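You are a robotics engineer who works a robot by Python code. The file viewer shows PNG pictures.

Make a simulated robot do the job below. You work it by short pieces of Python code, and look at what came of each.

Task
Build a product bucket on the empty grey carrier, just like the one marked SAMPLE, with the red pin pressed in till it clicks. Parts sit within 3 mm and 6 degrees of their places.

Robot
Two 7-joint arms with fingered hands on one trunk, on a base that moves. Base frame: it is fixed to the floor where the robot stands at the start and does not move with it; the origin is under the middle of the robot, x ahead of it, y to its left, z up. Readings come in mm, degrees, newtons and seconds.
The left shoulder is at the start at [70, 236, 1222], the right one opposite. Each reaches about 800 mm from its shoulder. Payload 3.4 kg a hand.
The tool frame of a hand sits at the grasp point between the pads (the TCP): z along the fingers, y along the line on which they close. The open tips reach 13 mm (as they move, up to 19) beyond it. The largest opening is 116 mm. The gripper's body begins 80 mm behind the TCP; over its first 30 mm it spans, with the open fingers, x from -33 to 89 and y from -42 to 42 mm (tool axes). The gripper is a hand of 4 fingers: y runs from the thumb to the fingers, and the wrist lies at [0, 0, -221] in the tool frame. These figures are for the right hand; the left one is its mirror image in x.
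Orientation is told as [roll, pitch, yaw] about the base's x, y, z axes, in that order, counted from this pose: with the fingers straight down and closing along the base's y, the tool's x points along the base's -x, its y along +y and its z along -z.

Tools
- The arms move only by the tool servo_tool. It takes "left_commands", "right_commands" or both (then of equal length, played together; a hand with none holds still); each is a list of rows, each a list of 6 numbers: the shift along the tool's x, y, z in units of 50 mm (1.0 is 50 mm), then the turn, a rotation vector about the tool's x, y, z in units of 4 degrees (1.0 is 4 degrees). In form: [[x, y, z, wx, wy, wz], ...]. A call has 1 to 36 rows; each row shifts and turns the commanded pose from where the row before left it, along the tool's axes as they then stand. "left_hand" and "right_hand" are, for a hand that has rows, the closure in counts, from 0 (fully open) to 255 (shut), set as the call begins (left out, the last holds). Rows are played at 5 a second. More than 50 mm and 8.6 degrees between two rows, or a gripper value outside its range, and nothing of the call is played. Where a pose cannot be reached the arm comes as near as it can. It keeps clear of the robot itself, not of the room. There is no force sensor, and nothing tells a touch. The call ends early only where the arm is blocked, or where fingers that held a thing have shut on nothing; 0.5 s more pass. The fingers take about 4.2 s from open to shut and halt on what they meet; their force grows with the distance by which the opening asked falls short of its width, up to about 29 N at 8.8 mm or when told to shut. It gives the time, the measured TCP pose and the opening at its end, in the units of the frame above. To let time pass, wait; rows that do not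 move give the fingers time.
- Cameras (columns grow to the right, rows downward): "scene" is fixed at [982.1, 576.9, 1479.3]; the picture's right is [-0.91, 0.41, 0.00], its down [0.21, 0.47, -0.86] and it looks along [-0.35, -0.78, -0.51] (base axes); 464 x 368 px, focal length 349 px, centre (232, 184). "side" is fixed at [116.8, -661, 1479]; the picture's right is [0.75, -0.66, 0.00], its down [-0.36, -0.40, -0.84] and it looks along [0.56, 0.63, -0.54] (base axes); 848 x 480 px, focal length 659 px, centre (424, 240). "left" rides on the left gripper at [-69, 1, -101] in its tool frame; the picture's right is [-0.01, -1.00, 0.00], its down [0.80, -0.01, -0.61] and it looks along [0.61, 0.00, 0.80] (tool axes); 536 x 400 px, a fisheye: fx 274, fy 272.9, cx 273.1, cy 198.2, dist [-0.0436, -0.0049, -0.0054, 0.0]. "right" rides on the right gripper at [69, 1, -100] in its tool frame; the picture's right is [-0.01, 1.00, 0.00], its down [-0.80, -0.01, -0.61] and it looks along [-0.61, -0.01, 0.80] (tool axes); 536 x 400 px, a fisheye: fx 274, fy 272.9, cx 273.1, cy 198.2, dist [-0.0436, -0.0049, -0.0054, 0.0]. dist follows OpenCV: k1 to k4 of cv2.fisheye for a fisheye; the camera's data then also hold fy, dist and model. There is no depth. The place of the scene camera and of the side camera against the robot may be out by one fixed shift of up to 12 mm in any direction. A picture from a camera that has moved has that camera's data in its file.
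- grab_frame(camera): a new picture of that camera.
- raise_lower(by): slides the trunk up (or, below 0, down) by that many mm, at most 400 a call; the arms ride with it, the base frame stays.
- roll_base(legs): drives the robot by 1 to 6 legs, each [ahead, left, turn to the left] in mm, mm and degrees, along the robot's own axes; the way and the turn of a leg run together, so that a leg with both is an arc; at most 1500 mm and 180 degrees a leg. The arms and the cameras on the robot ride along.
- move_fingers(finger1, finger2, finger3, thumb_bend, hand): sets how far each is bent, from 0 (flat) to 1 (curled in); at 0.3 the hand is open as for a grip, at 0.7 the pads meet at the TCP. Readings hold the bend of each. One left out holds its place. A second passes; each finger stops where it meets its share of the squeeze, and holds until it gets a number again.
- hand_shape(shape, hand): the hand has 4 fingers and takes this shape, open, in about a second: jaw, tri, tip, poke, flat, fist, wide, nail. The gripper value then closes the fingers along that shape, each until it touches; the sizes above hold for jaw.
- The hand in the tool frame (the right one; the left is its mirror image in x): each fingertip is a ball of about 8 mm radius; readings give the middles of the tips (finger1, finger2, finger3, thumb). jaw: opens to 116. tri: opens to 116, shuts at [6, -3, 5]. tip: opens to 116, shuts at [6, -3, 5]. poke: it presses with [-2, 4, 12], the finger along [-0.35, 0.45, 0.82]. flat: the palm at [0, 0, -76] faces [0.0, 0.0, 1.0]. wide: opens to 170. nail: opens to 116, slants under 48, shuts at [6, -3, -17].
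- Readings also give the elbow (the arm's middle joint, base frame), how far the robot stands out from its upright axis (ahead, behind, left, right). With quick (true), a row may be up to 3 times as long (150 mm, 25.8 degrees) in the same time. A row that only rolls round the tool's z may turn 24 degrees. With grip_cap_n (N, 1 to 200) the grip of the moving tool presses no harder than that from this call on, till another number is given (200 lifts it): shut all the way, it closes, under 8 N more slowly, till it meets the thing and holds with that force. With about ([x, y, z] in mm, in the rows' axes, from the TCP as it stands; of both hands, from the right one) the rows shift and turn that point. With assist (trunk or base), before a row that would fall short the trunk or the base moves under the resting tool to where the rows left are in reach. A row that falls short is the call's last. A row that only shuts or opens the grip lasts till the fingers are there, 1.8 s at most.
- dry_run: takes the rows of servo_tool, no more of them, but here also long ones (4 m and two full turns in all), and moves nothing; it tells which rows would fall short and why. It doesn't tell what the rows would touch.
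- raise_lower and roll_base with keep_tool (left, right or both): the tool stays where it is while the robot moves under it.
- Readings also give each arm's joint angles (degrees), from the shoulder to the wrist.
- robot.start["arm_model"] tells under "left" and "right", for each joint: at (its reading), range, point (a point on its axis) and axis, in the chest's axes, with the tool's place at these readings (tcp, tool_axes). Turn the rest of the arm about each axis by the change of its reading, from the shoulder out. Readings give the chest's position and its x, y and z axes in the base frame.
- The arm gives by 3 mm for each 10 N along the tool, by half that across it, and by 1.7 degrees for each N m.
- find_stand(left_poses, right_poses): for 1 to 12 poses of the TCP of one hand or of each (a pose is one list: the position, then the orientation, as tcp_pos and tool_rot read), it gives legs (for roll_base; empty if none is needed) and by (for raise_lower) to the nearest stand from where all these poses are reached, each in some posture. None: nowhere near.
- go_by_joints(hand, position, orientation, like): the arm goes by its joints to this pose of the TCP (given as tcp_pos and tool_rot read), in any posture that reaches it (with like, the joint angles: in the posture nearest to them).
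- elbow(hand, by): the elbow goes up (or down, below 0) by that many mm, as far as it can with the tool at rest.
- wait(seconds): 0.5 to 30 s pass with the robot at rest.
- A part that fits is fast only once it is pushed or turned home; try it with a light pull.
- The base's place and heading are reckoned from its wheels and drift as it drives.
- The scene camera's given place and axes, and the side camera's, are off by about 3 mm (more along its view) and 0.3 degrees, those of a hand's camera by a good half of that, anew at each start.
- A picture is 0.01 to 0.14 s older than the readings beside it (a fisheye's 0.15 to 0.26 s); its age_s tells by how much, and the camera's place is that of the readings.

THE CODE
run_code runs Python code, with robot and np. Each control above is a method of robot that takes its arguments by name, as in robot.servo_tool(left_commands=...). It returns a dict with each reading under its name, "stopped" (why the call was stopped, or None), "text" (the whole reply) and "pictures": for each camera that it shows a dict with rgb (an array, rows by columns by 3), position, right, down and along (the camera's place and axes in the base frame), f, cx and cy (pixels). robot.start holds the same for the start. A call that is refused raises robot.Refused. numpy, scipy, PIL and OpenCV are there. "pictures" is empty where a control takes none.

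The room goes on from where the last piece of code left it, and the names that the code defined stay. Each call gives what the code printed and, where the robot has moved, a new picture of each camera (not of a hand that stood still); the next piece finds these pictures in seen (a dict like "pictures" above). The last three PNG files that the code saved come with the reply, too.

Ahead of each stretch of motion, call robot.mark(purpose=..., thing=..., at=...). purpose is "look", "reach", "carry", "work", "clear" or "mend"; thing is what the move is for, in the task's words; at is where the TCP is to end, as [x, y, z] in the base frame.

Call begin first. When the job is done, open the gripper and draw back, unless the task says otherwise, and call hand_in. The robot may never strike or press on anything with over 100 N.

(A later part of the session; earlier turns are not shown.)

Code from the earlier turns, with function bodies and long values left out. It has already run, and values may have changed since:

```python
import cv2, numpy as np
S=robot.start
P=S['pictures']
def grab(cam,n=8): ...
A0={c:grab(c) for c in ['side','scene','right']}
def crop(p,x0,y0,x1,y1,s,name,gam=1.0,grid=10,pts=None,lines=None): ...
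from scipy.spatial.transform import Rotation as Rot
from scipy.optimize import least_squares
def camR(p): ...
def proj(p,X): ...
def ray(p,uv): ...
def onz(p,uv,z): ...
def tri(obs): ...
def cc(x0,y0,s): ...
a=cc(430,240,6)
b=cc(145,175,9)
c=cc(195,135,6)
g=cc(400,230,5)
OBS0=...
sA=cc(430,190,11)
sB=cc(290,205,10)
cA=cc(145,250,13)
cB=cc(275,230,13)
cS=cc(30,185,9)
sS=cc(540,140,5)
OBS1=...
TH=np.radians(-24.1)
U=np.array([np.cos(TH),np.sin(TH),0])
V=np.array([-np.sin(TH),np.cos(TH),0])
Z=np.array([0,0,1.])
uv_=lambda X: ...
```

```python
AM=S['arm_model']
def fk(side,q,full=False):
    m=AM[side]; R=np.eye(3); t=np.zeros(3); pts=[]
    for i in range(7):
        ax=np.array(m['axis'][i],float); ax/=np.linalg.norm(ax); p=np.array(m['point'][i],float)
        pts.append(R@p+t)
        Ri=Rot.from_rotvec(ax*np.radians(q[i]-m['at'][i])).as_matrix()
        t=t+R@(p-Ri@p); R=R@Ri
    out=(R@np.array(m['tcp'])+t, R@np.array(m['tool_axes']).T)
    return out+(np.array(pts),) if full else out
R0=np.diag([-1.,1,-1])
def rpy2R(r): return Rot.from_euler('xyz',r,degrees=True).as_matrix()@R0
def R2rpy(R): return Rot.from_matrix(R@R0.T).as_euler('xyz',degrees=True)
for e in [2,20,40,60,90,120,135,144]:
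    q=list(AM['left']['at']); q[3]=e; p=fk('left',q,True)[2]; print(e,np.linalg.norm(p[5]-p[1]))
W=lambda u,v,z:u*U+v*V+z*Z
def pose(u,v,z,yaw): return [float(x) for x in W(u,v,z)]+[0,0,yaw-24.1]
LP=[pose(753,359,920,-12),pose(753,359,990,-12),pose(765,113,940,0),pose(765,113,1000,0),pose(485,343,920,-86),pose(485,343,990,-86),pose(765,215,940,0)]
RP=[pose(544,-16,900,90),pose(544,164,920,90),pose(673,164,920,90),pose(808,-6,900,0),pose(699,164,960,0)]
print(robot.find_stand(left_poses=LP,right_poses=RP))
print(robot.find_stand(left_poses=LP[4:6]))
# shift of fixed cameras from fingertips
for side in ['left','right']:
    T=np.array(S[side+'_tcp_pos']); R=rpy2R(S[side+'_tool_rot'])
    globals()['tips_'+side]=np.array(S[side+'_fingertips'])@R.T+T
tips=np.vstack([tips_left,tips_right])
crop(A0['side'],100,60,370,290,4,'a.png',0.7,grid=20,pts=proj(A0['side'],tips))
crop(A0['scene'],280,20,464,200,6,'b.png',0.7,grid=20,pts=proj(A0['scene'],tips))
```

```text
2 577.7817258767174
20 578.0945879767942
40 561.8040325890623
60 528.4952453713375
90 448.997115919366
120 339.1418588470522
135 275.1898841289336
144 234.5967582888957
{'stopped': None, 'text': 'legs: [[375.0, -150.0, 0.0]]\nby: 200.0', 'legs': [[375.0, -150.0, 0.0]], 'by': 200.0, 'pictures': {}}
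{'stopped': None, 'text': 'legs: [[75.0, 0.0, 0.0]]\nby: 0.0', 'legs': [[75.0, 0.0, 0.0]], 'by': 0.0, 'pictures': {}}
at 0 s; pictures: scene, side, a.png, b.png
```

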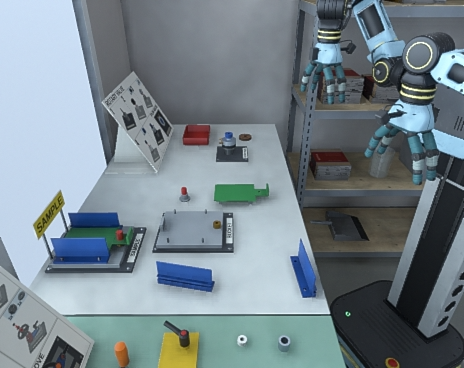

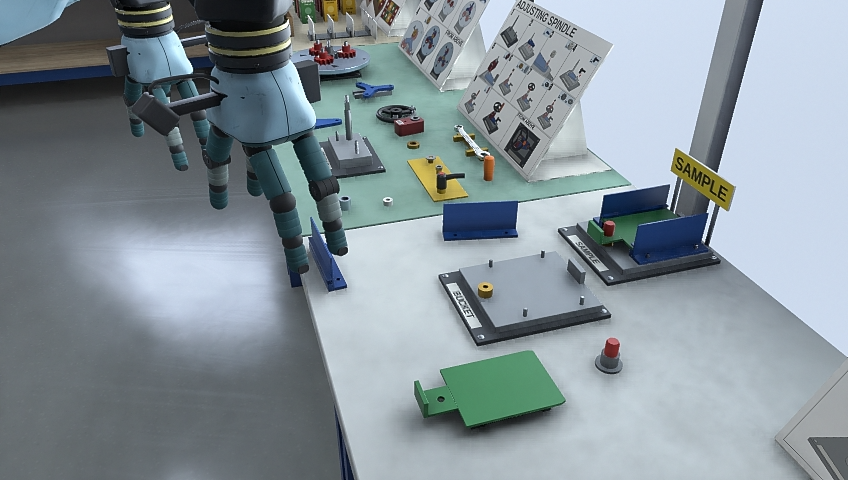

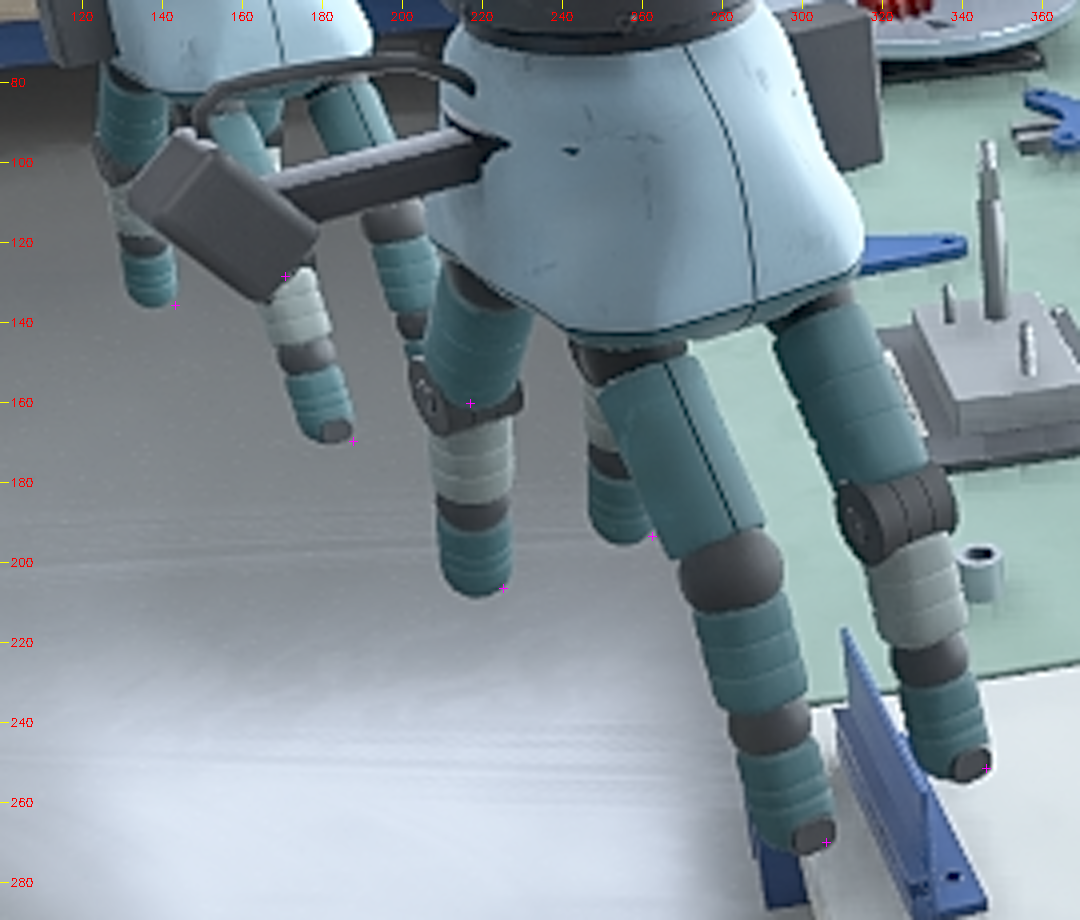

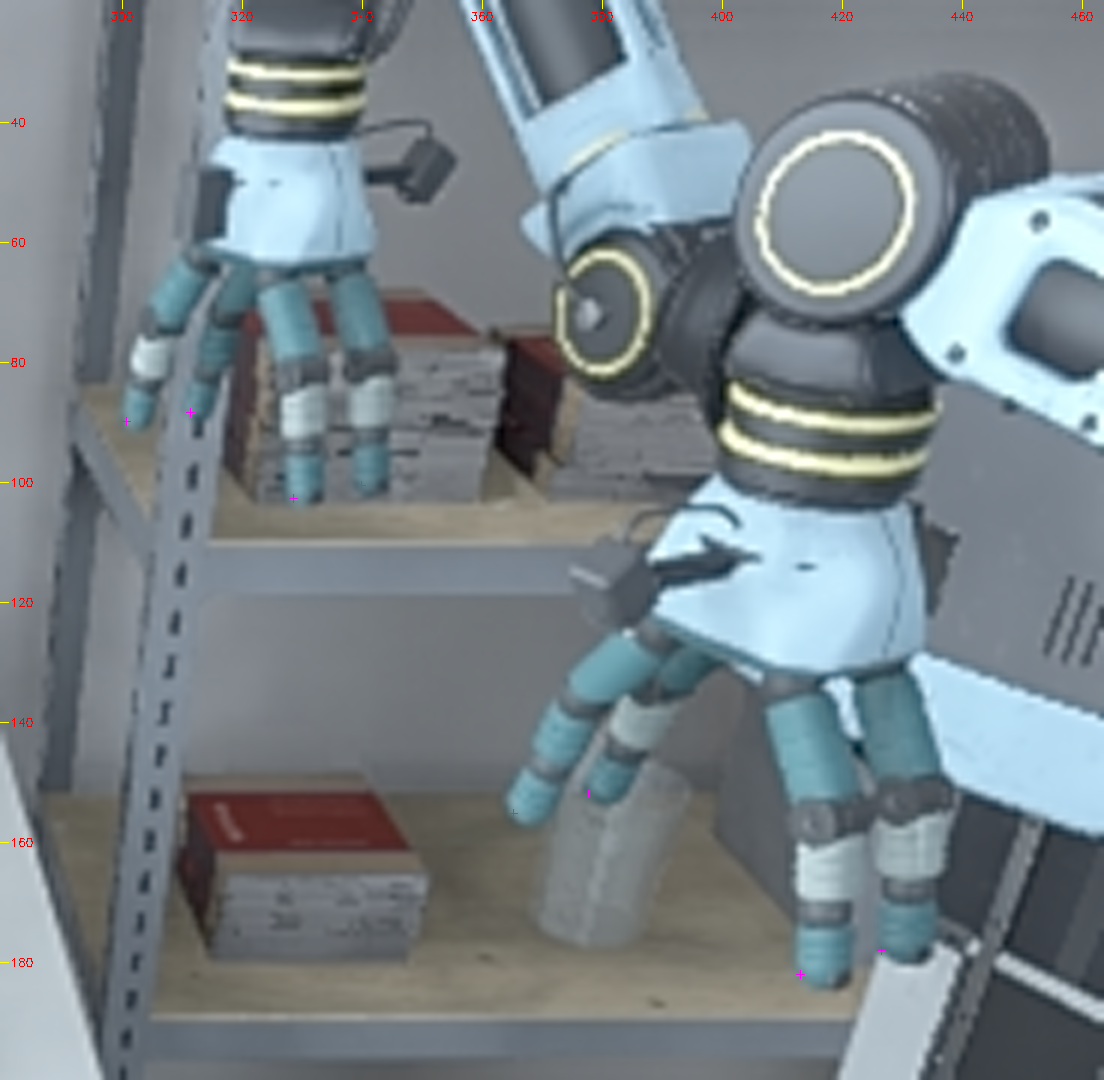

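```python
t1=cc(100,60,4); t2=cc(280,20,6)
TIPOBS=[('side',1,t1(150,283)),('side',2,t1(322,415)),('side',4,t1(476,565)),('side',5,t1(624,513)),('side',6,t1(953,746)),('side',7,t1(795,816))]+[('scene',i,t2(*q)) for i,q in enumerate([(823,965),(906,940),(611,783),(531,803),(371,481),(306,488),(139,414),(203,406)])]
def adj(p,dt,dr):
    q=dict(p); R=Rot.from_rotvec(np.radians(dr)).as_matrix()@camR(p)
    q['position']=np.array(p['position'])+dt; q['right'],q['down'],q['along']=R.T; return q
OB={**OBS0,**OBS1}; keys=list(OB)
X0=np.array([tri([(A0[c_],uv) for c_,uv in OB[k].items()])[0] for k in keys])
def cams0(x): return dict(side=adj(A0['side'],x[0:3]+x[3:6],x[6:9]),scene=adj(A0['scene'],x[0:3]+x[9:12],x[12:15]),right=adj(A0['right'],x[15:18],x[18:21]))
def res(x):
    C=cams0(x); X=x[21:].reshape(-1,3); r=[x[0:3]/7,x[3:6]/2.5,x[6:9]/.2,x[9:12]/2.5,x[12:15]/.2,x[15:18]/1.3,x[18:21]/.15]
    for k,Xk in zip(keys,X):
        for c_,uv in OB[k].items(): r.append((proj(C[c_],Xk)[0]-uv)/.35)
    for c_,i,uv in TIPOBS: r.append((proj(C[c_],tips[i])[0]-uv)/1.)
    return np.concatenate(r)
sol=least_squares(res,np.r_[np.zeros(21),X0.ravel()],loss='soft_l1')
print(sol.x[:21].reshape(-1,3),np.sqrt(np.mean(sol.fun**2)),sol.fun[-28:])
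C0=cams0(sol.x); PT={k:X for k,X in zip(keys,sol.x[21:].reshape(-1,3))}
for k in keys: print(k,PT[k],uv_(PT[k]))
```

```text
[[ 3.65 -3.3  -3.25]
 [ 0.04  0.37  0.06]
 [-0.3   0.02 -0.06]
 [ 0.38 -0.78 -0.44]
 [-0.02 -0.07 -0.05]
 [ 0.53  0.29  0.98]
 [ 0.04 -0.04 -0.02]] 0.5154608136776005 [ 0.15 -0.22  1.41  0.78 -0.93 -0.52 -0.28 -0.37  0.34 -0.51 -0.44  0.33 -0.1  -0.01 -0.47  0.12 -1.    0.25 -0.08  0.26  0.61 -0.63  0.13  0.28 -0.24 -0.02
 -0.34 -0.18]
bush [ 708.41 -142.41  894.13] [704.81 159.27 894.13]
sFL [707.54 -58.56 869.08] [669.78 235.45 869.08]
sFR [ 645.46 -196.64  868.74] [669.49  84.07 868.74]
sBR [ 820.01 -276.16  869.93] [861.3   82.75 869.93]
cFL [725.99 -69.52 878.72] [691.1  232.98 878.72]
cFR [ 664.6  -204.66  879.64] [690.24  84.56 879.64]
cBL [ 879.36 -137.18  879.45] [858.73 233.84 879.45]
cBR [ 819.47 -273.78  879.63] [859.83  84.7  879.63]
dFL [766.12 -98.69 893.19] [739.64 222.74 893.19]
dFR [ 713.52 -215.36  893.75] [739.27  94.76 893.75]
dBL [ 848.13 -135.37  893.15] [829.47 222.75 893.15]
dBR [ 795.27 -251.93  894.09] [828.82  94.76 894.09]
bFL [767.03 -98.23 879.84] [740.28 223.53 879.84]
bFR [ 714.36 -215.11  880.35] [739.93  95.34 880.35]
bBL [ 849.18 -135.23  879.88] [830.38 223.31 879.88]
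bBR [ 796.27 -252.1   880.48] [829.81  95.01 880.48]
pin [ 738.66 -341.67  902.36] [813.78 -10.27 902.36]
ghole [ 516.24 -253.3   881.38] [574.67 -20.42 881.38]
gFL [ 550.34 -214.92  880.11] [590.13  28.54 880.11]
gFR [ 510.91 -303.09  879.57] [590.14 -68.05 879.57]
A_topF [796.6   43.11 921.63] [709.56 364.63 921.63]
A_topB [900.34 -32.79 921.08] [835.25 337.7  921.08]
B_topR [559.04  34.51 922.58] [496.22 259.77 922.58]
B_topL [603.91 157.03 921.53] [487.15 389.94 921.53]
B_holeR [577.74  49.05 866.43] [507.35 280.68 866.43]
B_flR [579.41  28.69 866.03] [517.19 262.78 866.03]
S_L_topF [ 994.43 -138.59  941.66] [964.34 279.55 941.66]
S_L_topB [1112.63 -191.73  942.1 ] [1093.94  279.31  942.1 ]
S_R_topF [ 953.32 -232.58  941.85] [965.19 176.96 941.85]
S_R_topB [1070.4  -285.29  941.79] [1093.59  176.65  941.79]
S_pin [ 958.32 -180.45  920.75] [948.47 226.59 920.75]
S_tabL [ 945.2  -151.84  918.19] [924.81 247.35 918.19]
S_tabR [ 929.08 -187.79  918.04] [924.78 207.95 918.04]
S_sFR [ 898.09 -233.13  868.57] [915.   153.9  868.57]
S_sFL [960.19 -94.94 868.79] [915.26 305.41 868.79]
G_tabL [ 500.72 -225.69  901.  ] [549.23  -1.56 901.  ]
G_tabR [ 485.55 -260.63  900.27] [549.65 -39.65 900.27]
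baseFR [ 633.11 -201.6   866.6 ] [660.25  74.49 866.6 ]
baseFLb [703.27 -47.24 862.46] [661.26 244.04 862.46]
at 0 s; pictures: none, as the robot has not moved
```

```python
from scipy.spatial.transform import Slerp
ST=dict(S)
def upd(r):
    for k,v in r.items():
        if k!='pictures': ST[k]=v
    return r
def cur(side): return np.array(ST[side+'_tcp_pos'],float),rpy2R(ST[side+'_tool_rot'])
def show(side):
    print(side,ST['time_s'],ST['stopped'],ST[side+'_tcp_pos'],uv_(cur(side)[0]),ST[side+'_tool_rot'],'w',ST[side+'_grip_width'],'q',ST[side+'_joint angles'],'tips',ST[side+'_fingertips'])
def rounded(pts,rad):
    pts=[np.array(p,float) for p in pts]; out=[pts[0]]
    for i in range(1,len(pts)-1):
        a,b,c=pts[i-1],pts[i],pts[i+1]; la=np.linalg.norm(a-b); lc=np.linalg.norm(c-b)
        ra=min(rad,la*(.5 if i>1 else .8)); rc=min(rad,lc*(.5 if i<len(pts)-2 else .8))
        p0=b+(a-b)/la*ra; p2=b+(c-b)/lc*rc
        for t in np.linspace(0,1,15): out.append((1-t)**2*p0+2*t*(1-t)*b+t*t*p2)
    out.append(pts[-1]); return np.array(out)
def ease(n):
    t=(np.arange(n)+.5)/n; k=min(.5,3.0/n); w=np.minimum(1,np.minimum(t,1-t)/k); w=np.sin(w*np.pi/2); return np.cumsum(w)/w.sum()
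def plan(side,via,R1=None,step=35,rstep=7,rad=40,rwin=(0,1),n=None,start=None):
    p0,Ra=start or cur(side); R1=Ra if R1 is None else R1
    path=rounded([p0]+list(via),rad); s=np.r_[0,np.cumsum(np.linalg.norm(np.diff(path,axis=0),axis=1))]
    rv=Rot.from_matrix(Ra.T@R1).as_rotvec(); ang=np.degrees(np.linalg.norm(rv))
    fr=lambda e:np.clip((e-rwin[0])/(rwin[1]-rwin[0]),0,1)
    if n is None:
        for n in range(1,80):
            e=np.r_[0,ease(n)]
            if np.diff(e).max()*s[-1]<=step and np.diff(fr(e)).max()*ang<=rstep: break
    e=ease(n); poses=[(np.array([np.interp(x*s[-1],s,path[:,k]) for k in range(3)]),Ra@Rot.from_rotvec(rv*fr(x)).as_matrix()) for x in e]
    return torows((p0,Ra),poses)
def torows(st,poses):
    rows=[]; p,R=st
    for q,Q in poses:
        rows.append([float(x) for x in np.r_[R.T@(q-p)/50,np.degrees(Rot.from_matrix(R.T@Q).as_rotvec())/4]]); p,R=q,Q
    return rows
def go(side,rows,hand=None,**kw):
    a={side+'_commands':rows}; 
    if hand is not None: a[side+'_hand']=int(hand)
    r=upd(robot.servo_tool(**a,**kw)); show(side); return r
Ry=lambda yaw:rpy2R([0,0,yaw+np.degrees(TH)])
for yaw,off in [(-86,13),(94,-13)]:
    rows=plan('left',[W(491,325+off,1000),W(491,325+off,915)],Ry(yaw),rwin=(0,.75))
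    print(yaw,len(rows),robot.dry_run(left_commands=rows))
```

```text
-86 24 {'stopped': None, 'text': 'every row is in reach\nleft fingertips at the last pose, as now bent (base frame): [[640.0, 68.0, 911.0], [653.0, 104.0, 911.0], [529.0, 149.0, 911.0], [516.0, 114.0, 910.0]]', 'every row is in reach': '', 'left fingertips at the last pose, as now bent (base frame)': [[640.0, 68.0, 911.0], [653.0, 104.0, 911.0], [529.0, 149.0, 911.0], [516.0, 114.0, 910.0]], 'pictures': {}}
94 16 {'stopped': None, 'text': 'every row is in reach\nleft fingertips at the last pose, as now bent (base frame): [[519.0, 125.0, 911.0], [506.0, 90.0, 911.0], [630.0, 44.0, 911.0], [643.0, 80.0, 911.0]]', 'every row is in reach': '', 'left fingertips at the last pose, as now bent (base frame)': [[519.0, 125.0, 911.0], [506.0, 90.0, 911.0], [630.0, 44.0, 911.0], [643.0, 80.0, 911.0]], 'pictures': {}}
at 0 s; pictures: scene, side
```

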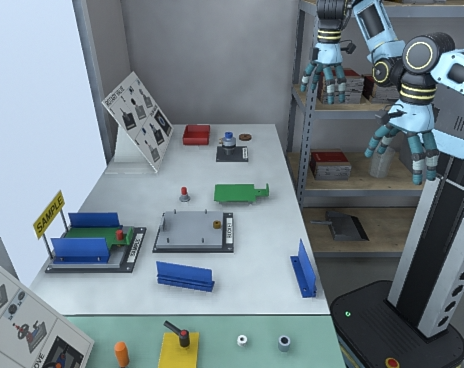

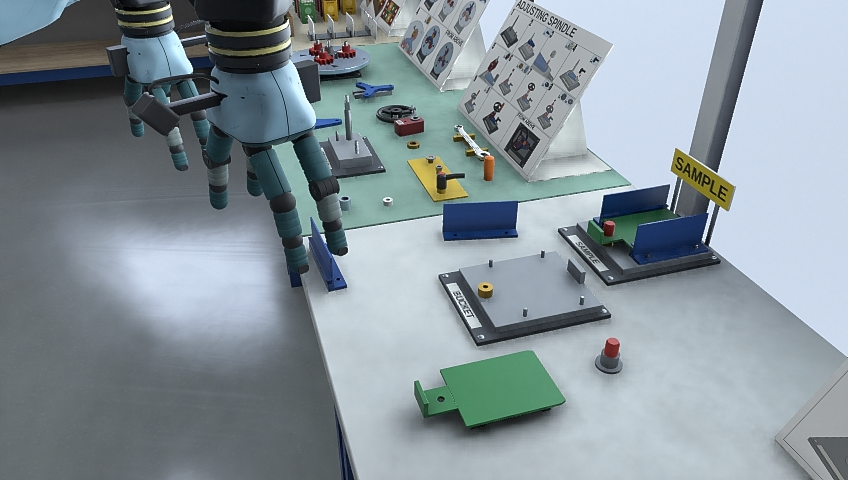

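```python
robot.mark(purpose='reach',thing='blue side wall (near the table edge)',at=[float(x) for x in W(492.6,312,915)])
rows=plan('left',[W(492.6,312,1020),W(492.6,312,962)],Ry(94),rwin=(0,.9),rad=60)
r=go('left',rows,hand=175)
A1={c_:grab(c_) for c_ in ['left','side','scene']}
print({k:v for k,v in A1['left'].items() if k not in('rgb','f32')})
crop(A1['left'],0,0,536,400,2,'a.png',0.7,grid=50,pts=proj(A1['left'],[PT[k] for k in ['B_topR','B_topL','B_holeR','B_flR','bush','sFL','sFR','ghole']]))
```

```text
left 4.1 None [574.8, 84.7, 962.8] [490.11 312.03 962.8 ] [-0.1, 0.0, 70.0] w 35.2 q [87.5, 15.7, -92.8, 61.4, -90.6, 85.6, 25.9] tips [[-18.7, 26.9, 5.0], [19.0, 26.9, 4.5], [19.2, -25.9, 4.9], [-19.0, -25.8, 5.0]]
{'position': array([ 600.2,  148.5, 1062.3]), 'right': array([ 0.94, -0.33,  0.  ]), 'down': array([-0.26, -0.75,  0.61]), 'along': array([-0.2 , -0.57, -0.79]), 'f': 274.0, 'cx': 273.1, 'cy': 198.2, 'fy': 272.9, 'dist': array([-0.04, -0.  , -0.01,  0.  ]), 'model': 'fisheye', 'age_s': 0.222}
at 4 s; pictures: scene, left, side, a.png
```

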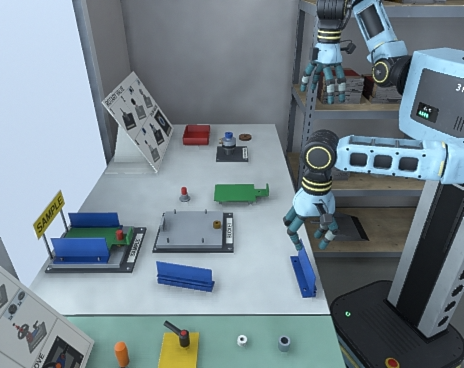

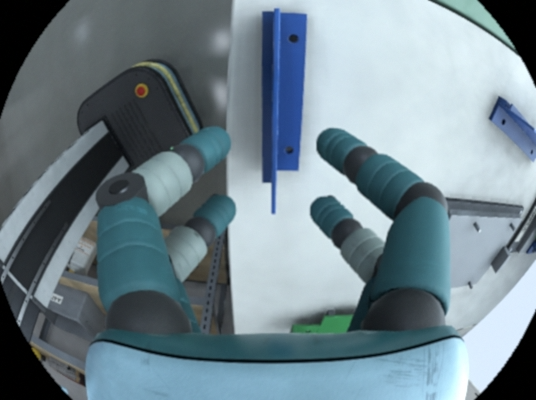

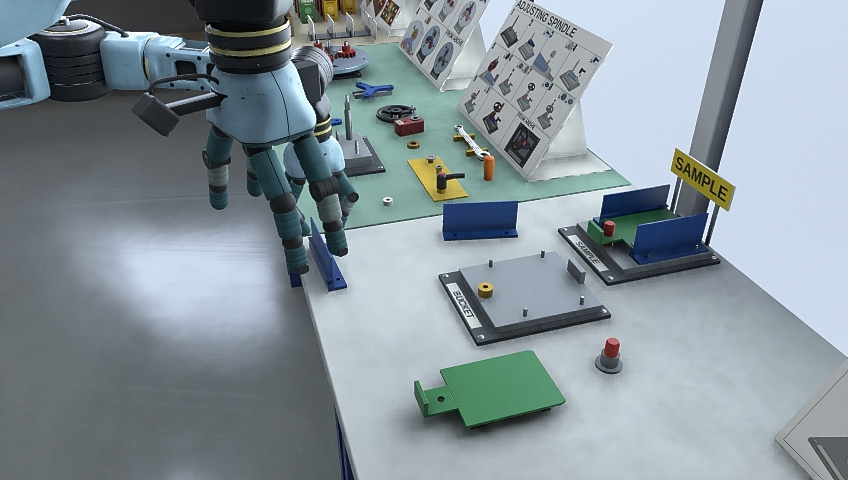

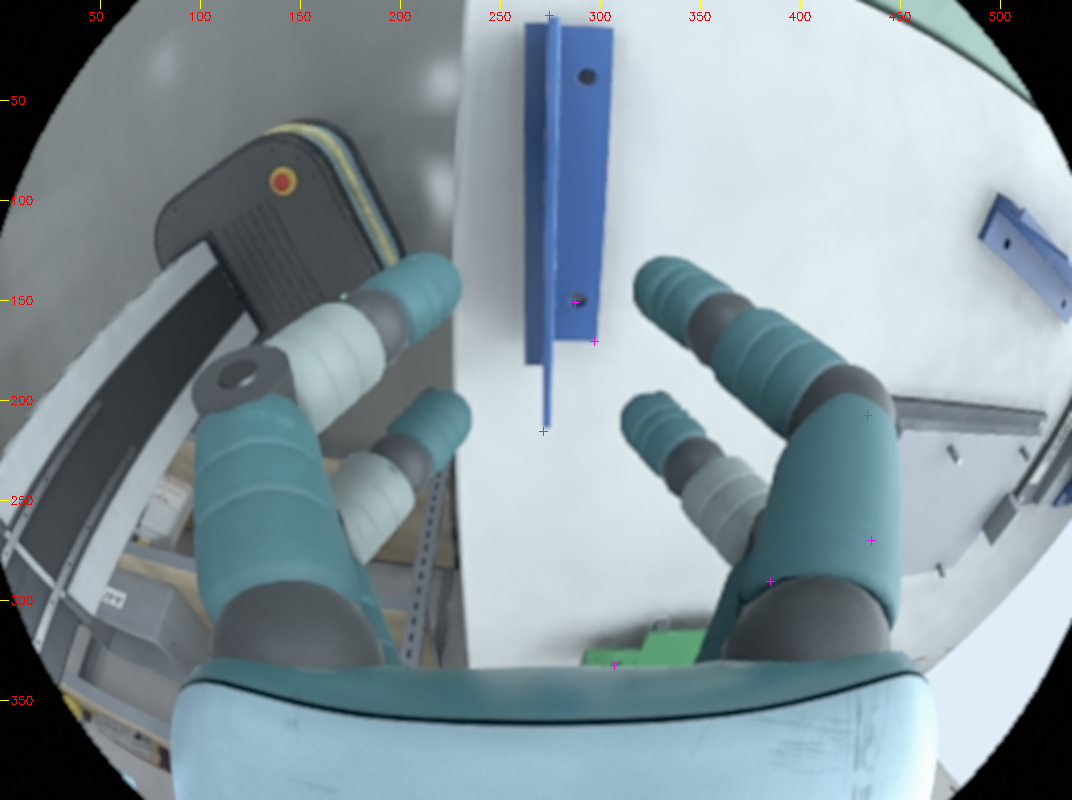

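```python
ST1=dict(ST)
crop(A1['left'],250,0,320,60,14,'a.png',0.7)
crop(A1['left'],250,135,320,220,12,'b.png',0.7)
T,R=cur('left'); 
crop(A1['left'],180,110,370,260,6,'c.png',0.7,pts=proj(A1['left'],np.array(ST['left_fingertips'])@R.T+T))
```

```text
at 4 s; pictures: a.png, b.png, c.png
```

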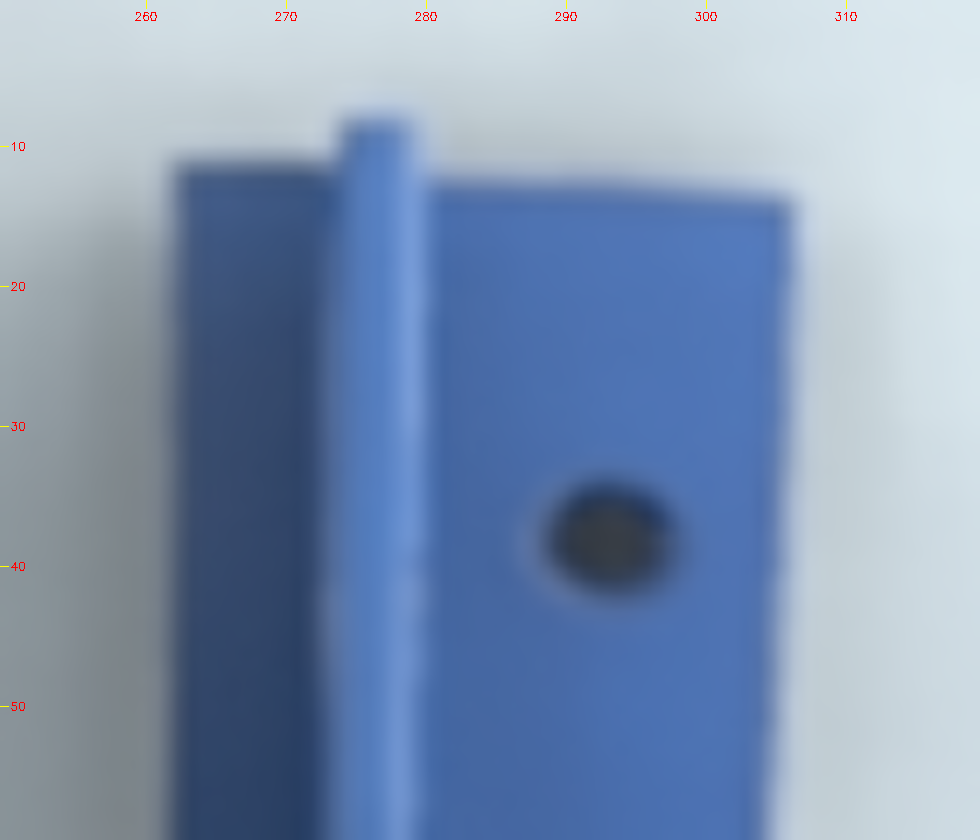

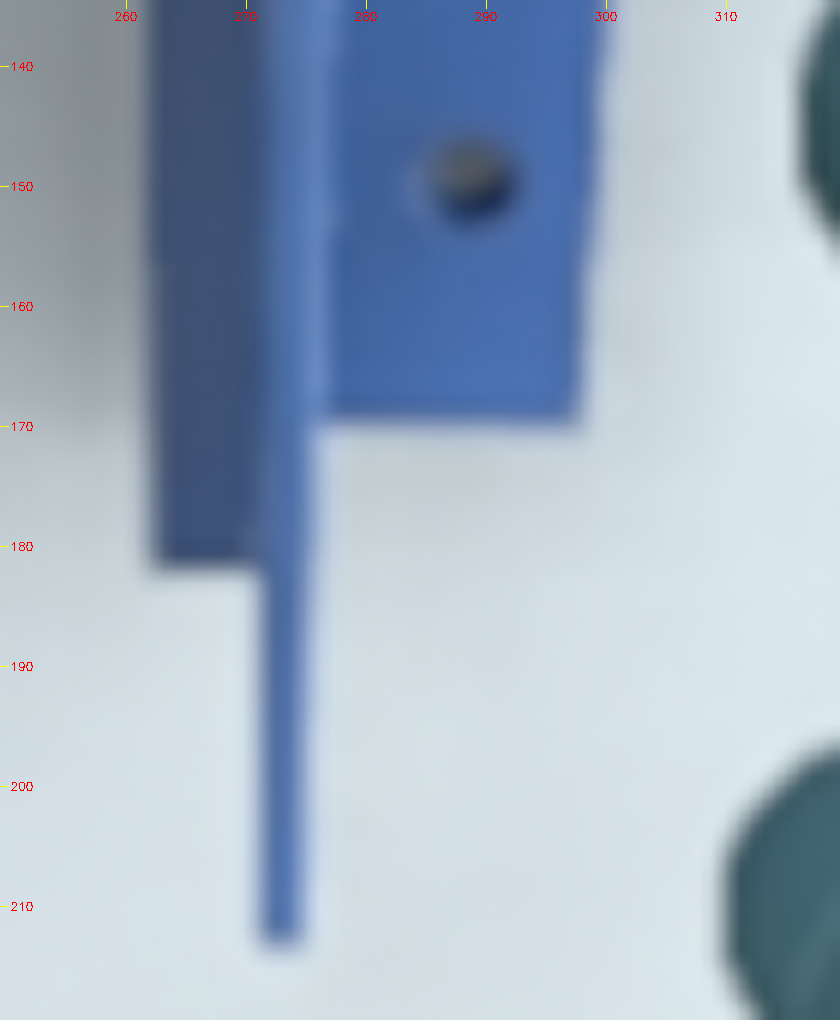

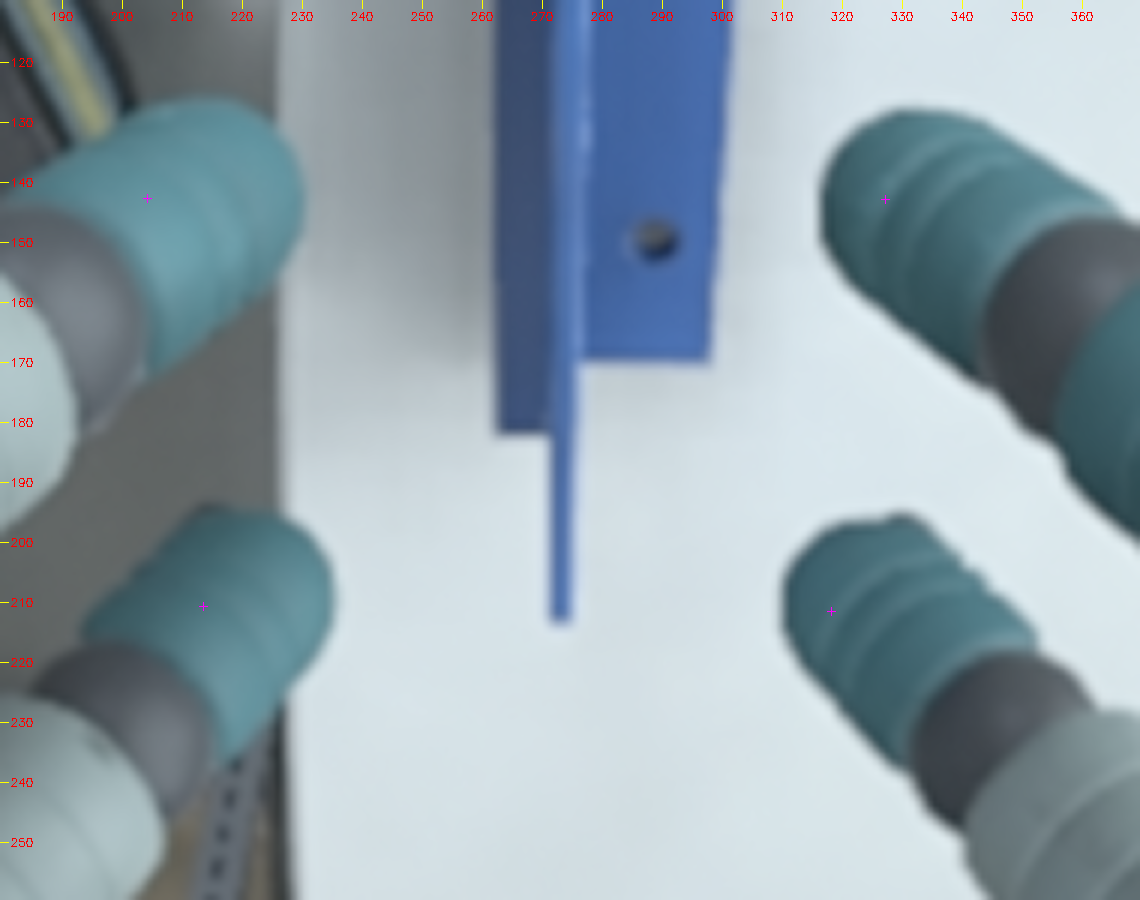

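```python
np.set_printoptions(precision=3,suppress=True,linewidth=160)
print(r['text'])
for p in [r['pictures']['left'],A1['left'],seen.get('left',A1['left']),robot.grab_frame(camera='left')['pictures']['left']]: print(p['position'],p['right'],p['along'])
print(robot.grab_frame(camera='left')['text'])
print(robot.dry_run(left_commands=[[0,0,0,0,0,0]])['text'])
for p,s_ in [(P['left'],S),(A1['left'],ST1)]:
    R=rpy2R(s_['left_tool_rot']); print(R.T@(p['position']-s_['left_tcp_pos']),(R.T@camR(p)).T)
k1=cc(250,0,14); k2=cc(250,135,12)
for nm,q,z in [('holeN',k1(608,538),866.5),('holeF',k2(471,183),866.5),('topN',k1(377,115),923),('topF',k2(282,947),923),('flN',k1(797,196),866.5),('flF',k2(583,429),866.5),('lipN',k1(171,160),887),('lipF',k2(151,573),887)]:
    print(nm,uv_(onz(A1['left'],q,z)))
```

```text
time_s: 4.1
left_tcp_pos: [574.8, 84.7, 962.8]
left_tool_rot: [-0.1, 0.0, 70.0]
left_grip_width: 35.2
left_shape: jaw
left_bend: [0.57, 0.57, 0.57, 0.58]
left_fingertips: [[-18.7, 26.9, 5.0], [19.0, 26.9, 4.5], [19.2, -25.9, 4.9], [-19.0, -25.8, 5.0]]
left_joint angles: [87.5, 15.7, -92.8, 61.4, -90.6, 85.6, 25.9]
left_elbow: [342.0, 279.9, 1210.2]
right_tcp_pos: [346.3, -221.7, 1188.5]
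right_tool_rot: [0.1, 0.1, 0.0]
right_grip_width: 115.9
right_shape: jaw
right_bend: [0.3, 0.3, 0.3, 0.3]
right_fingertips: [[19.1, 66.4, 4.4], [-19.1, 66.8, 5.0], [-19.1, -65.7, 4.8], [19.3, -66.2, 4.9]]
right_joint angles: [-1.3, 139.7, 27.3, 121.4, -36.4, 80.6, 130.1]
right_elbow: [103.4, -402.0, 1436.2]
left joints allow a turn about the tool's z of: [190.0, -140.0]
trunk travel left (down, up): [-728.0, 212.0]
robot x, y, heading: [1.9, 0.7, -0.3]
stands out: [643.0, 263.0, 349.0, 479.0]
chest position: [3.1, -0.7, 1221.3]
chest axes: [[1.0, 0.0, -0.0026], [0.0, 1.0, 0.0005], [0.0026, -0.0005, 1.0]]
Traceback (most recent call last):
  File "code12", line 4, in <module>
    for p in [r['pictures']['left'],A1['left'],seen.get('left',A1['left']),robot.grab_frame(camera='left')['pictures']['left']]: print(p['position'],p['right'],p['along'])
              ~~~~~~~~~~~~~^^^^^^^^
KeyError: 'left'
at 4 s; pictures: none, as the robot has not moved
```

```python
for p in [A1['left'],seen.get('left',A1['left']),robot.grab_frame(camera='left')['pictures']['left'],P['right'],robot.grab_frame(camera='right')['pictures']['right']]: print(p['position'],p['right']*1000,p['along']*1000)
print(robot.grab_frame(camera='left')['text'])
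print(robot.dry_run(left_commands=[[0,0,0,0,0,0]])['text'])
for p,s_ in [(P['left'],S),(A1['left'],ST1)]:
    R=rpy2R(s_['left_tool_rot']); print(R.T@(p['position']-s_['left_tcp_pos']),(R.T@camR(p)).T)
k1=cc(250,0,14); k2=cc(250,135,12)
for nm,q,z in [('holeN',k1(608,538),866.5),('holeF',k2(471,183),866.5),('topN',k1(377,115),923),('topF',k2(282,947),923),('flN',k1(797,196),866.5),('flF',k2(583,429),866.5),('lipN',k1(171,160),887),('lipF',k2(151,573),887)]:
    print(nm,uv_(onz(A1['left'],q,z)))
```

```text
[ 600.2  148.5 1062.3] [ 943.6 -331.     1.4] [-199.8 -572.9 -794.8]
[ 600.2  148.5 1062.3] [ 943.6 -331.     1.4] [-199.8 -572.9 -794.8]
[ 600.2  148.5 1062.3] [ 943.6 -331.     1.4] [-199.8 -572.9 -794.8]
[ 278.1 -218.7 1288.8] [   9.4 1000.    -1.2] [ 607.2   -6.7 -794.5]
[ 278.3 -220.9 1290.3] [   8.5 1000.     0.6] [ 605.8   -4.6 -795.6]
taken
every row is in reach
left fingertips at the last pose, as now bent (base frame): [[557.0, 111.0, 958.0], [544.0, 76.0, 957.0], [593.0, 57.0, 958.0], [606.0, 93.0, 958.0]]
[ -68.124   -0.619 -100.219] [[-0.009 -1.    -0.001]
 [ 0.795 -0.006 -0.607]
 [ 0.607 -0.007  0.795]]
[-68.64   -2.221 -99.496] [[-0.012 -1.     0.   ]
 [ 0.795 -0.009 -0.607]
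 [ 0.607 -0.007  0.795]]
holeN [501.99  371.263 866.5  ]
holeF [508.405 281.55  866.5  ]
topN [488.316 389.582 923.   ]
topF [497.315 261.825 923.   ]
flN [509.349 391.168 866.5  ]
flF [518.427 262.918 866.5  ]
lipN [479.926 388.992 887.   ]
lipF [488.885 262.057 887.   ]
at 4 s; pictures: scene, side
```

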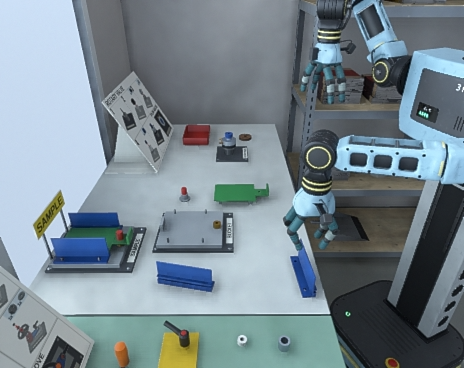

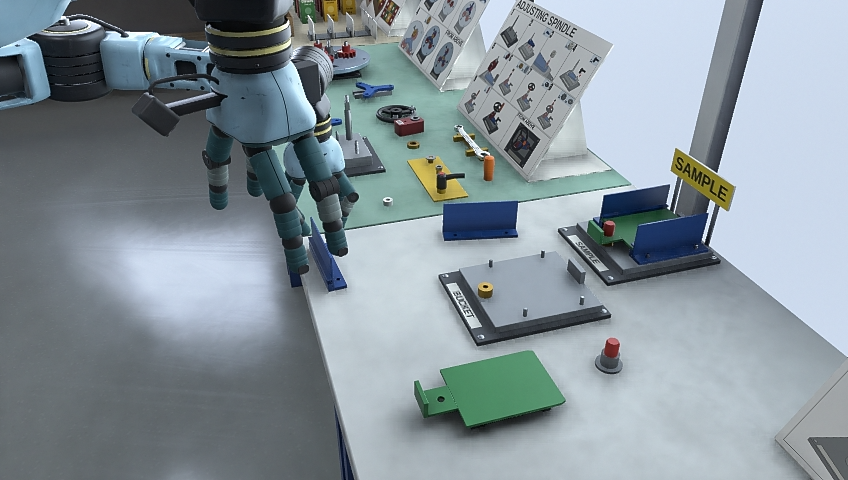

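```python
CMD={'left':(W(493.0,312,961.8),Ry(94)),'right':(np.array([347.0,-220.8,1189.2]),rpy2R([0,0,0]))}
def meas(side): return np.array(ST[side+'_tcp_pos'],float),rpy2R(ST[side+'_tool_rot'])
def cur(side): return CMD[side]
def show(side):
    print(side,'t',ST['time_s'],ST['stopped'],'meas',uv_(meas(side)[0]),ST[side+'_tool_rot'],'cmd',uv_(CMD[side][0]),R2rpy(CMD[side][1]),'w',ST[side+'_grip_width'],'\n   q',ST[side+'_joint angles'],'tips',ST[side+'_fingertips'],'chest',ST['chest position'])
def play(st,rows):
    p,R=st
    for w in rows:
        w=np.array(w); p=p+R@w[:3]*50; R=R@Rot.from_rotvec(np.radians(w[3:]*4)).as_matrix()
    return p,R
def go(side,rows,hand=None,**kw):
    a={side+'_commands':rows}
    if hand is not None: a[side+'_hand']=int(hand)
    r=upd(robot.servo_tool(**a,**kw)); CMD[side]=play(CMD[side],rows); show(side)
    if r['stopped']: print(r['text'])
    return r
def mkcam(pos,right,down,along):
    q={k:v for k,v in P['left'].items() if k!='rgb'}; q.update(position=np.array(pos,float),right=np.array(right),down=np.array(down),along=np.array(along)); return q
TC={'left':mkcam([-69,1,-101],[-.0105,-1,0],[.795,-.0075,-.607],[.607,-.007,.795]),'right':mkcam([69,1,-100],[-.009,1,0],[-.795,-.0068,-.6065],[-.6065,-.0056,.795])}
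def handcam(side,img,pose_=None):
    T,R=pose_ or CMD[side]; q=dict(img); q['position']=T+R@TC[side]['position']; q['right'],q['down'],q['along']=(R@camR(TC[side])).T; return q
ZR=[[0.]*6]
go('left',plan('left',[W(493.6,312,913.5)],step=20))
go('left',ZR,hand=255)
A2={c_:grab(c_) for c_ in ['left','scene']}
crop(A2['left'],170,0,380,270,4,'a.png',0.7,grid=20)
```

```text
left t 5.5 None meas [492.461 310.447 914.7  ] [-0.1, 0.0, 70.0] cmd [493.6 312.  913.5] [ 0.   0.  69.9] w 35.2 
   q [82.9, 13.9, -94.6, 58.1, -92.7, 80.9, 24.7] tips [[-18.7, 26.9, 5.0], [19.0, 26.9, 4.5], [19.2, -25.9, 4.9], [-19.0, -25.8, 5.0]] chest [3.1, -0.7, 1221.3]
left t 7.4 None meas [492.867 310.519 914.3  ] [-0.1, 0.0, 70.0] cmd [493.6 312.  913.5] [ 0.   0.  69.9] w 0.0 
   q [82.9, 13.9, -94.6, 58.0, -92.7, 80.9, 24.6] tips [[-19.2, 6.5, 5.3], [18.8, 5.9, 4.5], [19.0, -7.7, 3.7], [-19.0, -5.8, 4.2]] chest [3.4, -0.7, 1221.2]
at 7 s; pictures: scene, left, side, a.png
```

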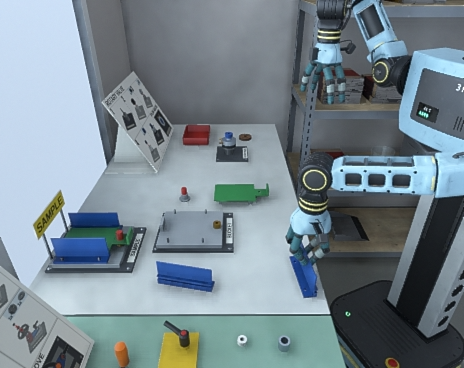

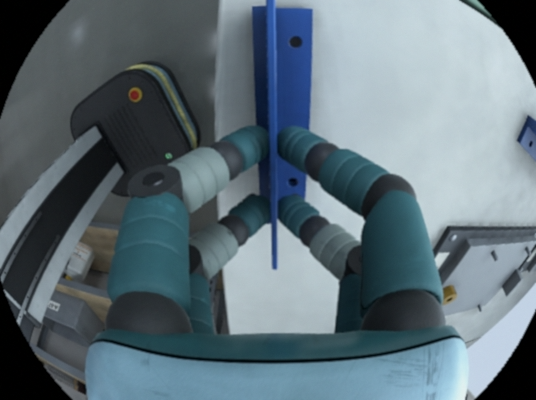

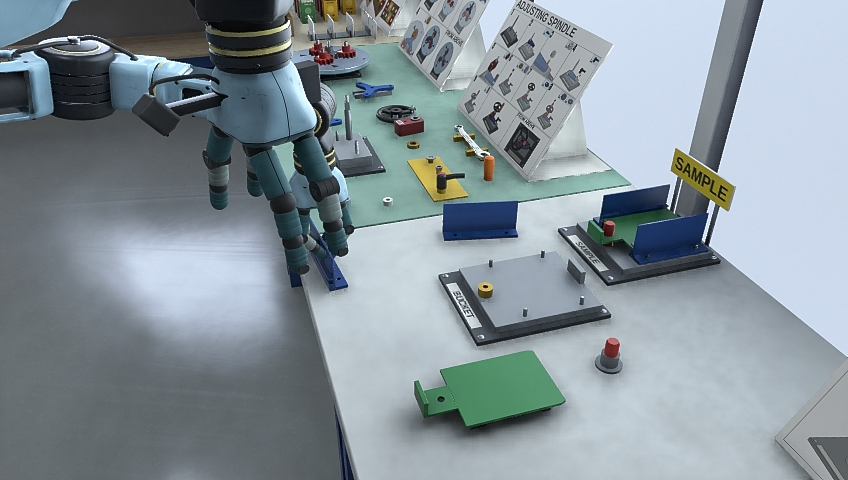

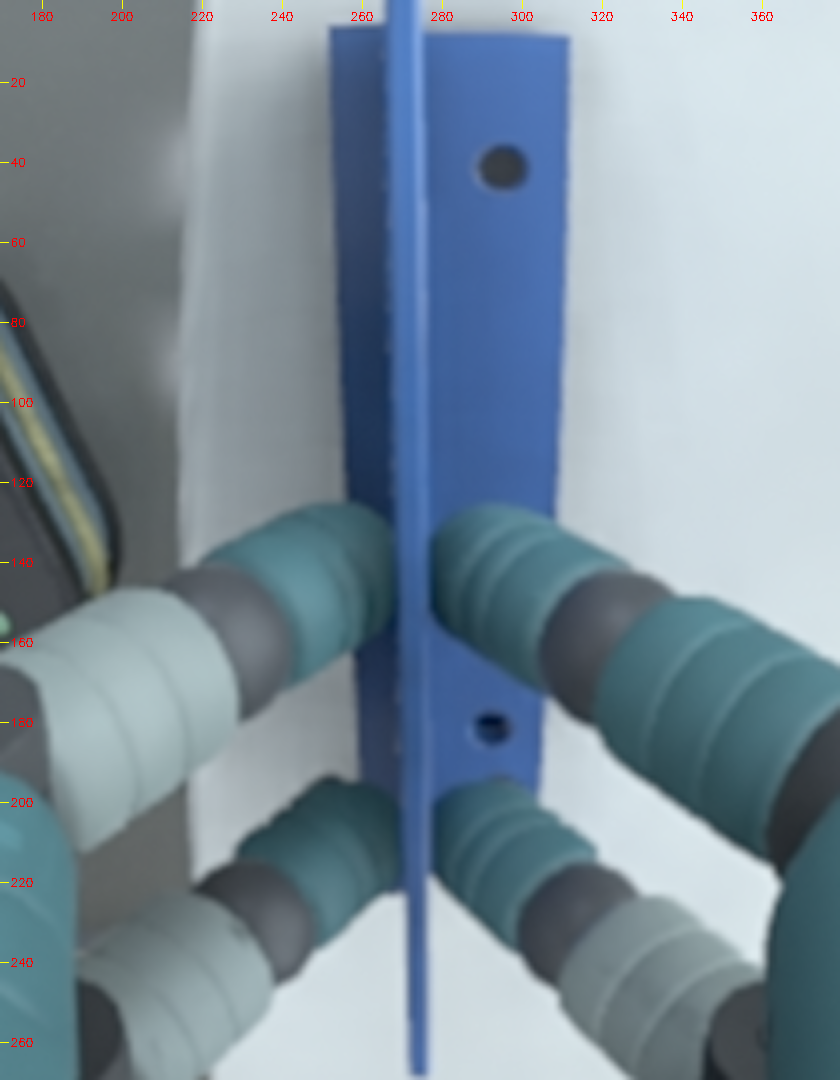

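```python
robot.mark(purpose='carry',thing='blue side wall, onto the left dowels of the carrier',at=[float(x) for x in W(797.5,210.5,932)])
rows=plan('left',[W(493.6,312,965),np.array([535,125.5,990])],rpy2R([0,0,179]),rwin=(.1,1),rstep=8.3,rad=35)
print(len(rows),robot.dry_run(left_commands=rows)['text'])
go('left',rows)
im=robot.grab_frame(camera='left')['pictures']['left']['rgb'].astype(int)
held=(im[60:110,285:305,2]-im[60:110,285:305,0]).mean(); print('blue',held)
if held>40 and not ST['stopped']:
    d=W(262,85,0)[:2]; ph=TH; c_,s_=np.cos(-ph/2),np.sin(-ph/2)
    leg=np.array([[c_,-s_],[s_,c_]])@d/(np.sin(ph/2)/(ph/2))
    r=upd(robot.roll_base(legs=[[float(leg[0]),float(leg[1]),float(np.degrees(ph))]])); print(r['text'])
    print(uv_(meas('left')[0]),uv_(meas('right')[0]))
    A3={c_:grab(c_) for c_ in ['left','right','side','scene']}; ST3=dict(ST)
```

```text
17 every row is in reach
left fingertips at the last pose, as now bent (base frame): [[514.0, 120.0, 986.0], [552.0, 120.0, 987.0], [552.0, 134.0, 987.0], [514.0, 133.0, 987.0]]
left t 11.4 None meas [434.918 332.799 990.7  ] [0.0, 0.0, 179.0] cmd [437.121 333.017 990.   ] [  0.   0. 179.] w 0.0 
   q [90.4, 30.0, -92.0, 82.1, -89.5, 88.3, 141.1] tips [[-19.9, 6.1, 4.5], [19.5, 4.8, 4.2], [18.4, -7.4, 3.9], [-19.0, -5.8, 4.2]] chest [2.6, -0.3, 1221.6]
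blue 69.54
time_s: 14.4
left_tcp_pos: [808.1, -126.0, 993.0]
left_tool_rot: [-0.1, 0.0, 155.4]
left_grip_width: 0.0
left_shape: jaw
left_bend: [0.71, 0.71, 0.71, 0.7]
left_fingertips: [[-19.9, 6.1, 4.5], [19.5, 4.8, 4.2], [18.4, -7.4, 3.9], [-19.0, -5.8, 4.2]]
left_joint angles: [90.4, 30.1, -91.9, 82.2, -89.5, 88.3, 141.1]
left_elbow: [705.0, 163.6, 1223.9]
right_tcp_pos: [498.1, -370.0, 1188.9]
right_tool_rot: [0.1, 0.0, -23.6]
right_grip_width: 115.9
right_shape: jaw
right_bend: [0.3, 0.3, 0.3, 0.3]
right_fingertips: [[19.1, 66.4, 4.4], [-19.1, 66.8, 5.0], [-19.1, -65.7, 4.8], [19.3, -66.2, 4.9]]
right_joint angles: [-1.5, 139.7, 27.3, 121.4, -36.4, 80.4, 130.2]
right_elbow: [200.1, -440.4, 1441.5]
trunk travel left (down, up): [-728.0, 212.0]
robot x, y, heading: [268.2, -28.5, -23.7]
stands out: [582.0, 263.0, 414.0, 478.0]
chest position: [270.6, -30.0, 1222.1]
chest axes: [[0.9166, -0.3998, -0.0021], [0.3998, 0.9166, 0.0003], [0.0018, -0.0011, 1.0]]
[789.111 214.955 993.   ] [ 605.765 -134.359 1188.9  ]
at 14 s; pictures: scene, right, left, side
```

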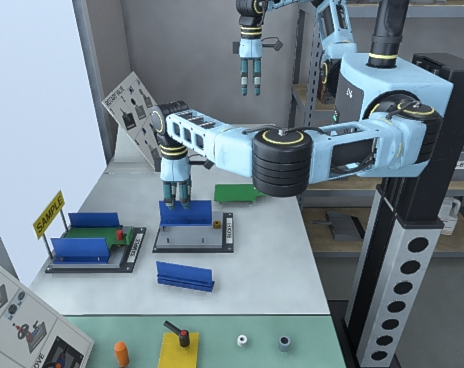

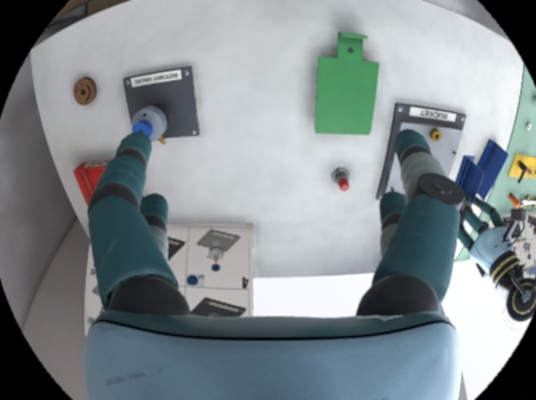

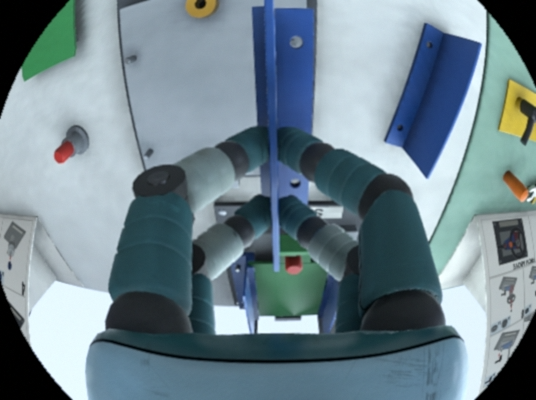

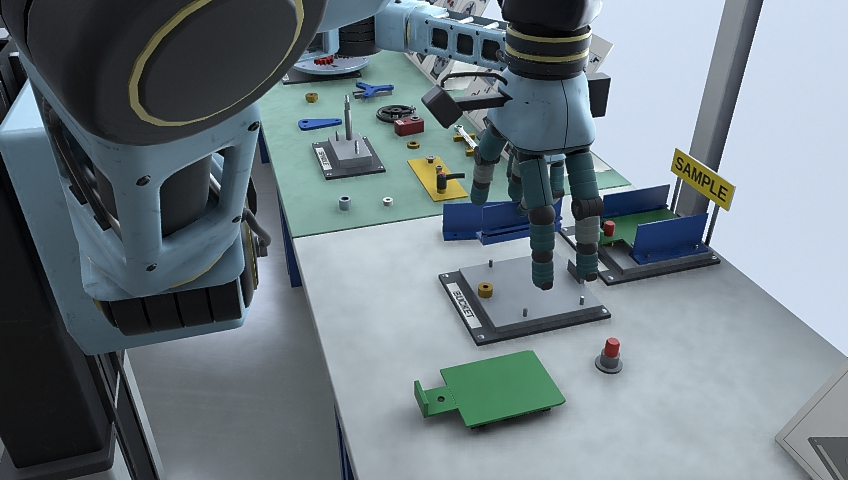

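```python
CMD['left']=(np.array([809.0,-126.5,991.5]),rpy2R([0,0,155.4])); CMD['right']=(np.array([498.3,-370.0,1189.0]),rpy2R([0,0,-23.6]))
for s_ in ['left','right']:
    print(s_,A3[s_]['position']-CMD[s_][1]@TC[s_]['position'])
CM3=dict(CMD)
hc=handcam('left',A3['left'])
pp=proj(hc,[PT[k] for k in PT])
crop(A3['left'],100,0,330,200,5,'a.png',0.7,grid=20,pts=pp)
crop(A3['left'],0,0,536,400,2,'b.png',0.7,grid=50,pts=pp)
crop(A3['scene'],145,175,245,260,11,'c.png',0.8)
```

```text
left [ 809.354 -126.914  989.9  ]
right [ 499.129 -370.64  1189.3  ]
at 14 s; pictures: a.png, b.png, c.png
```

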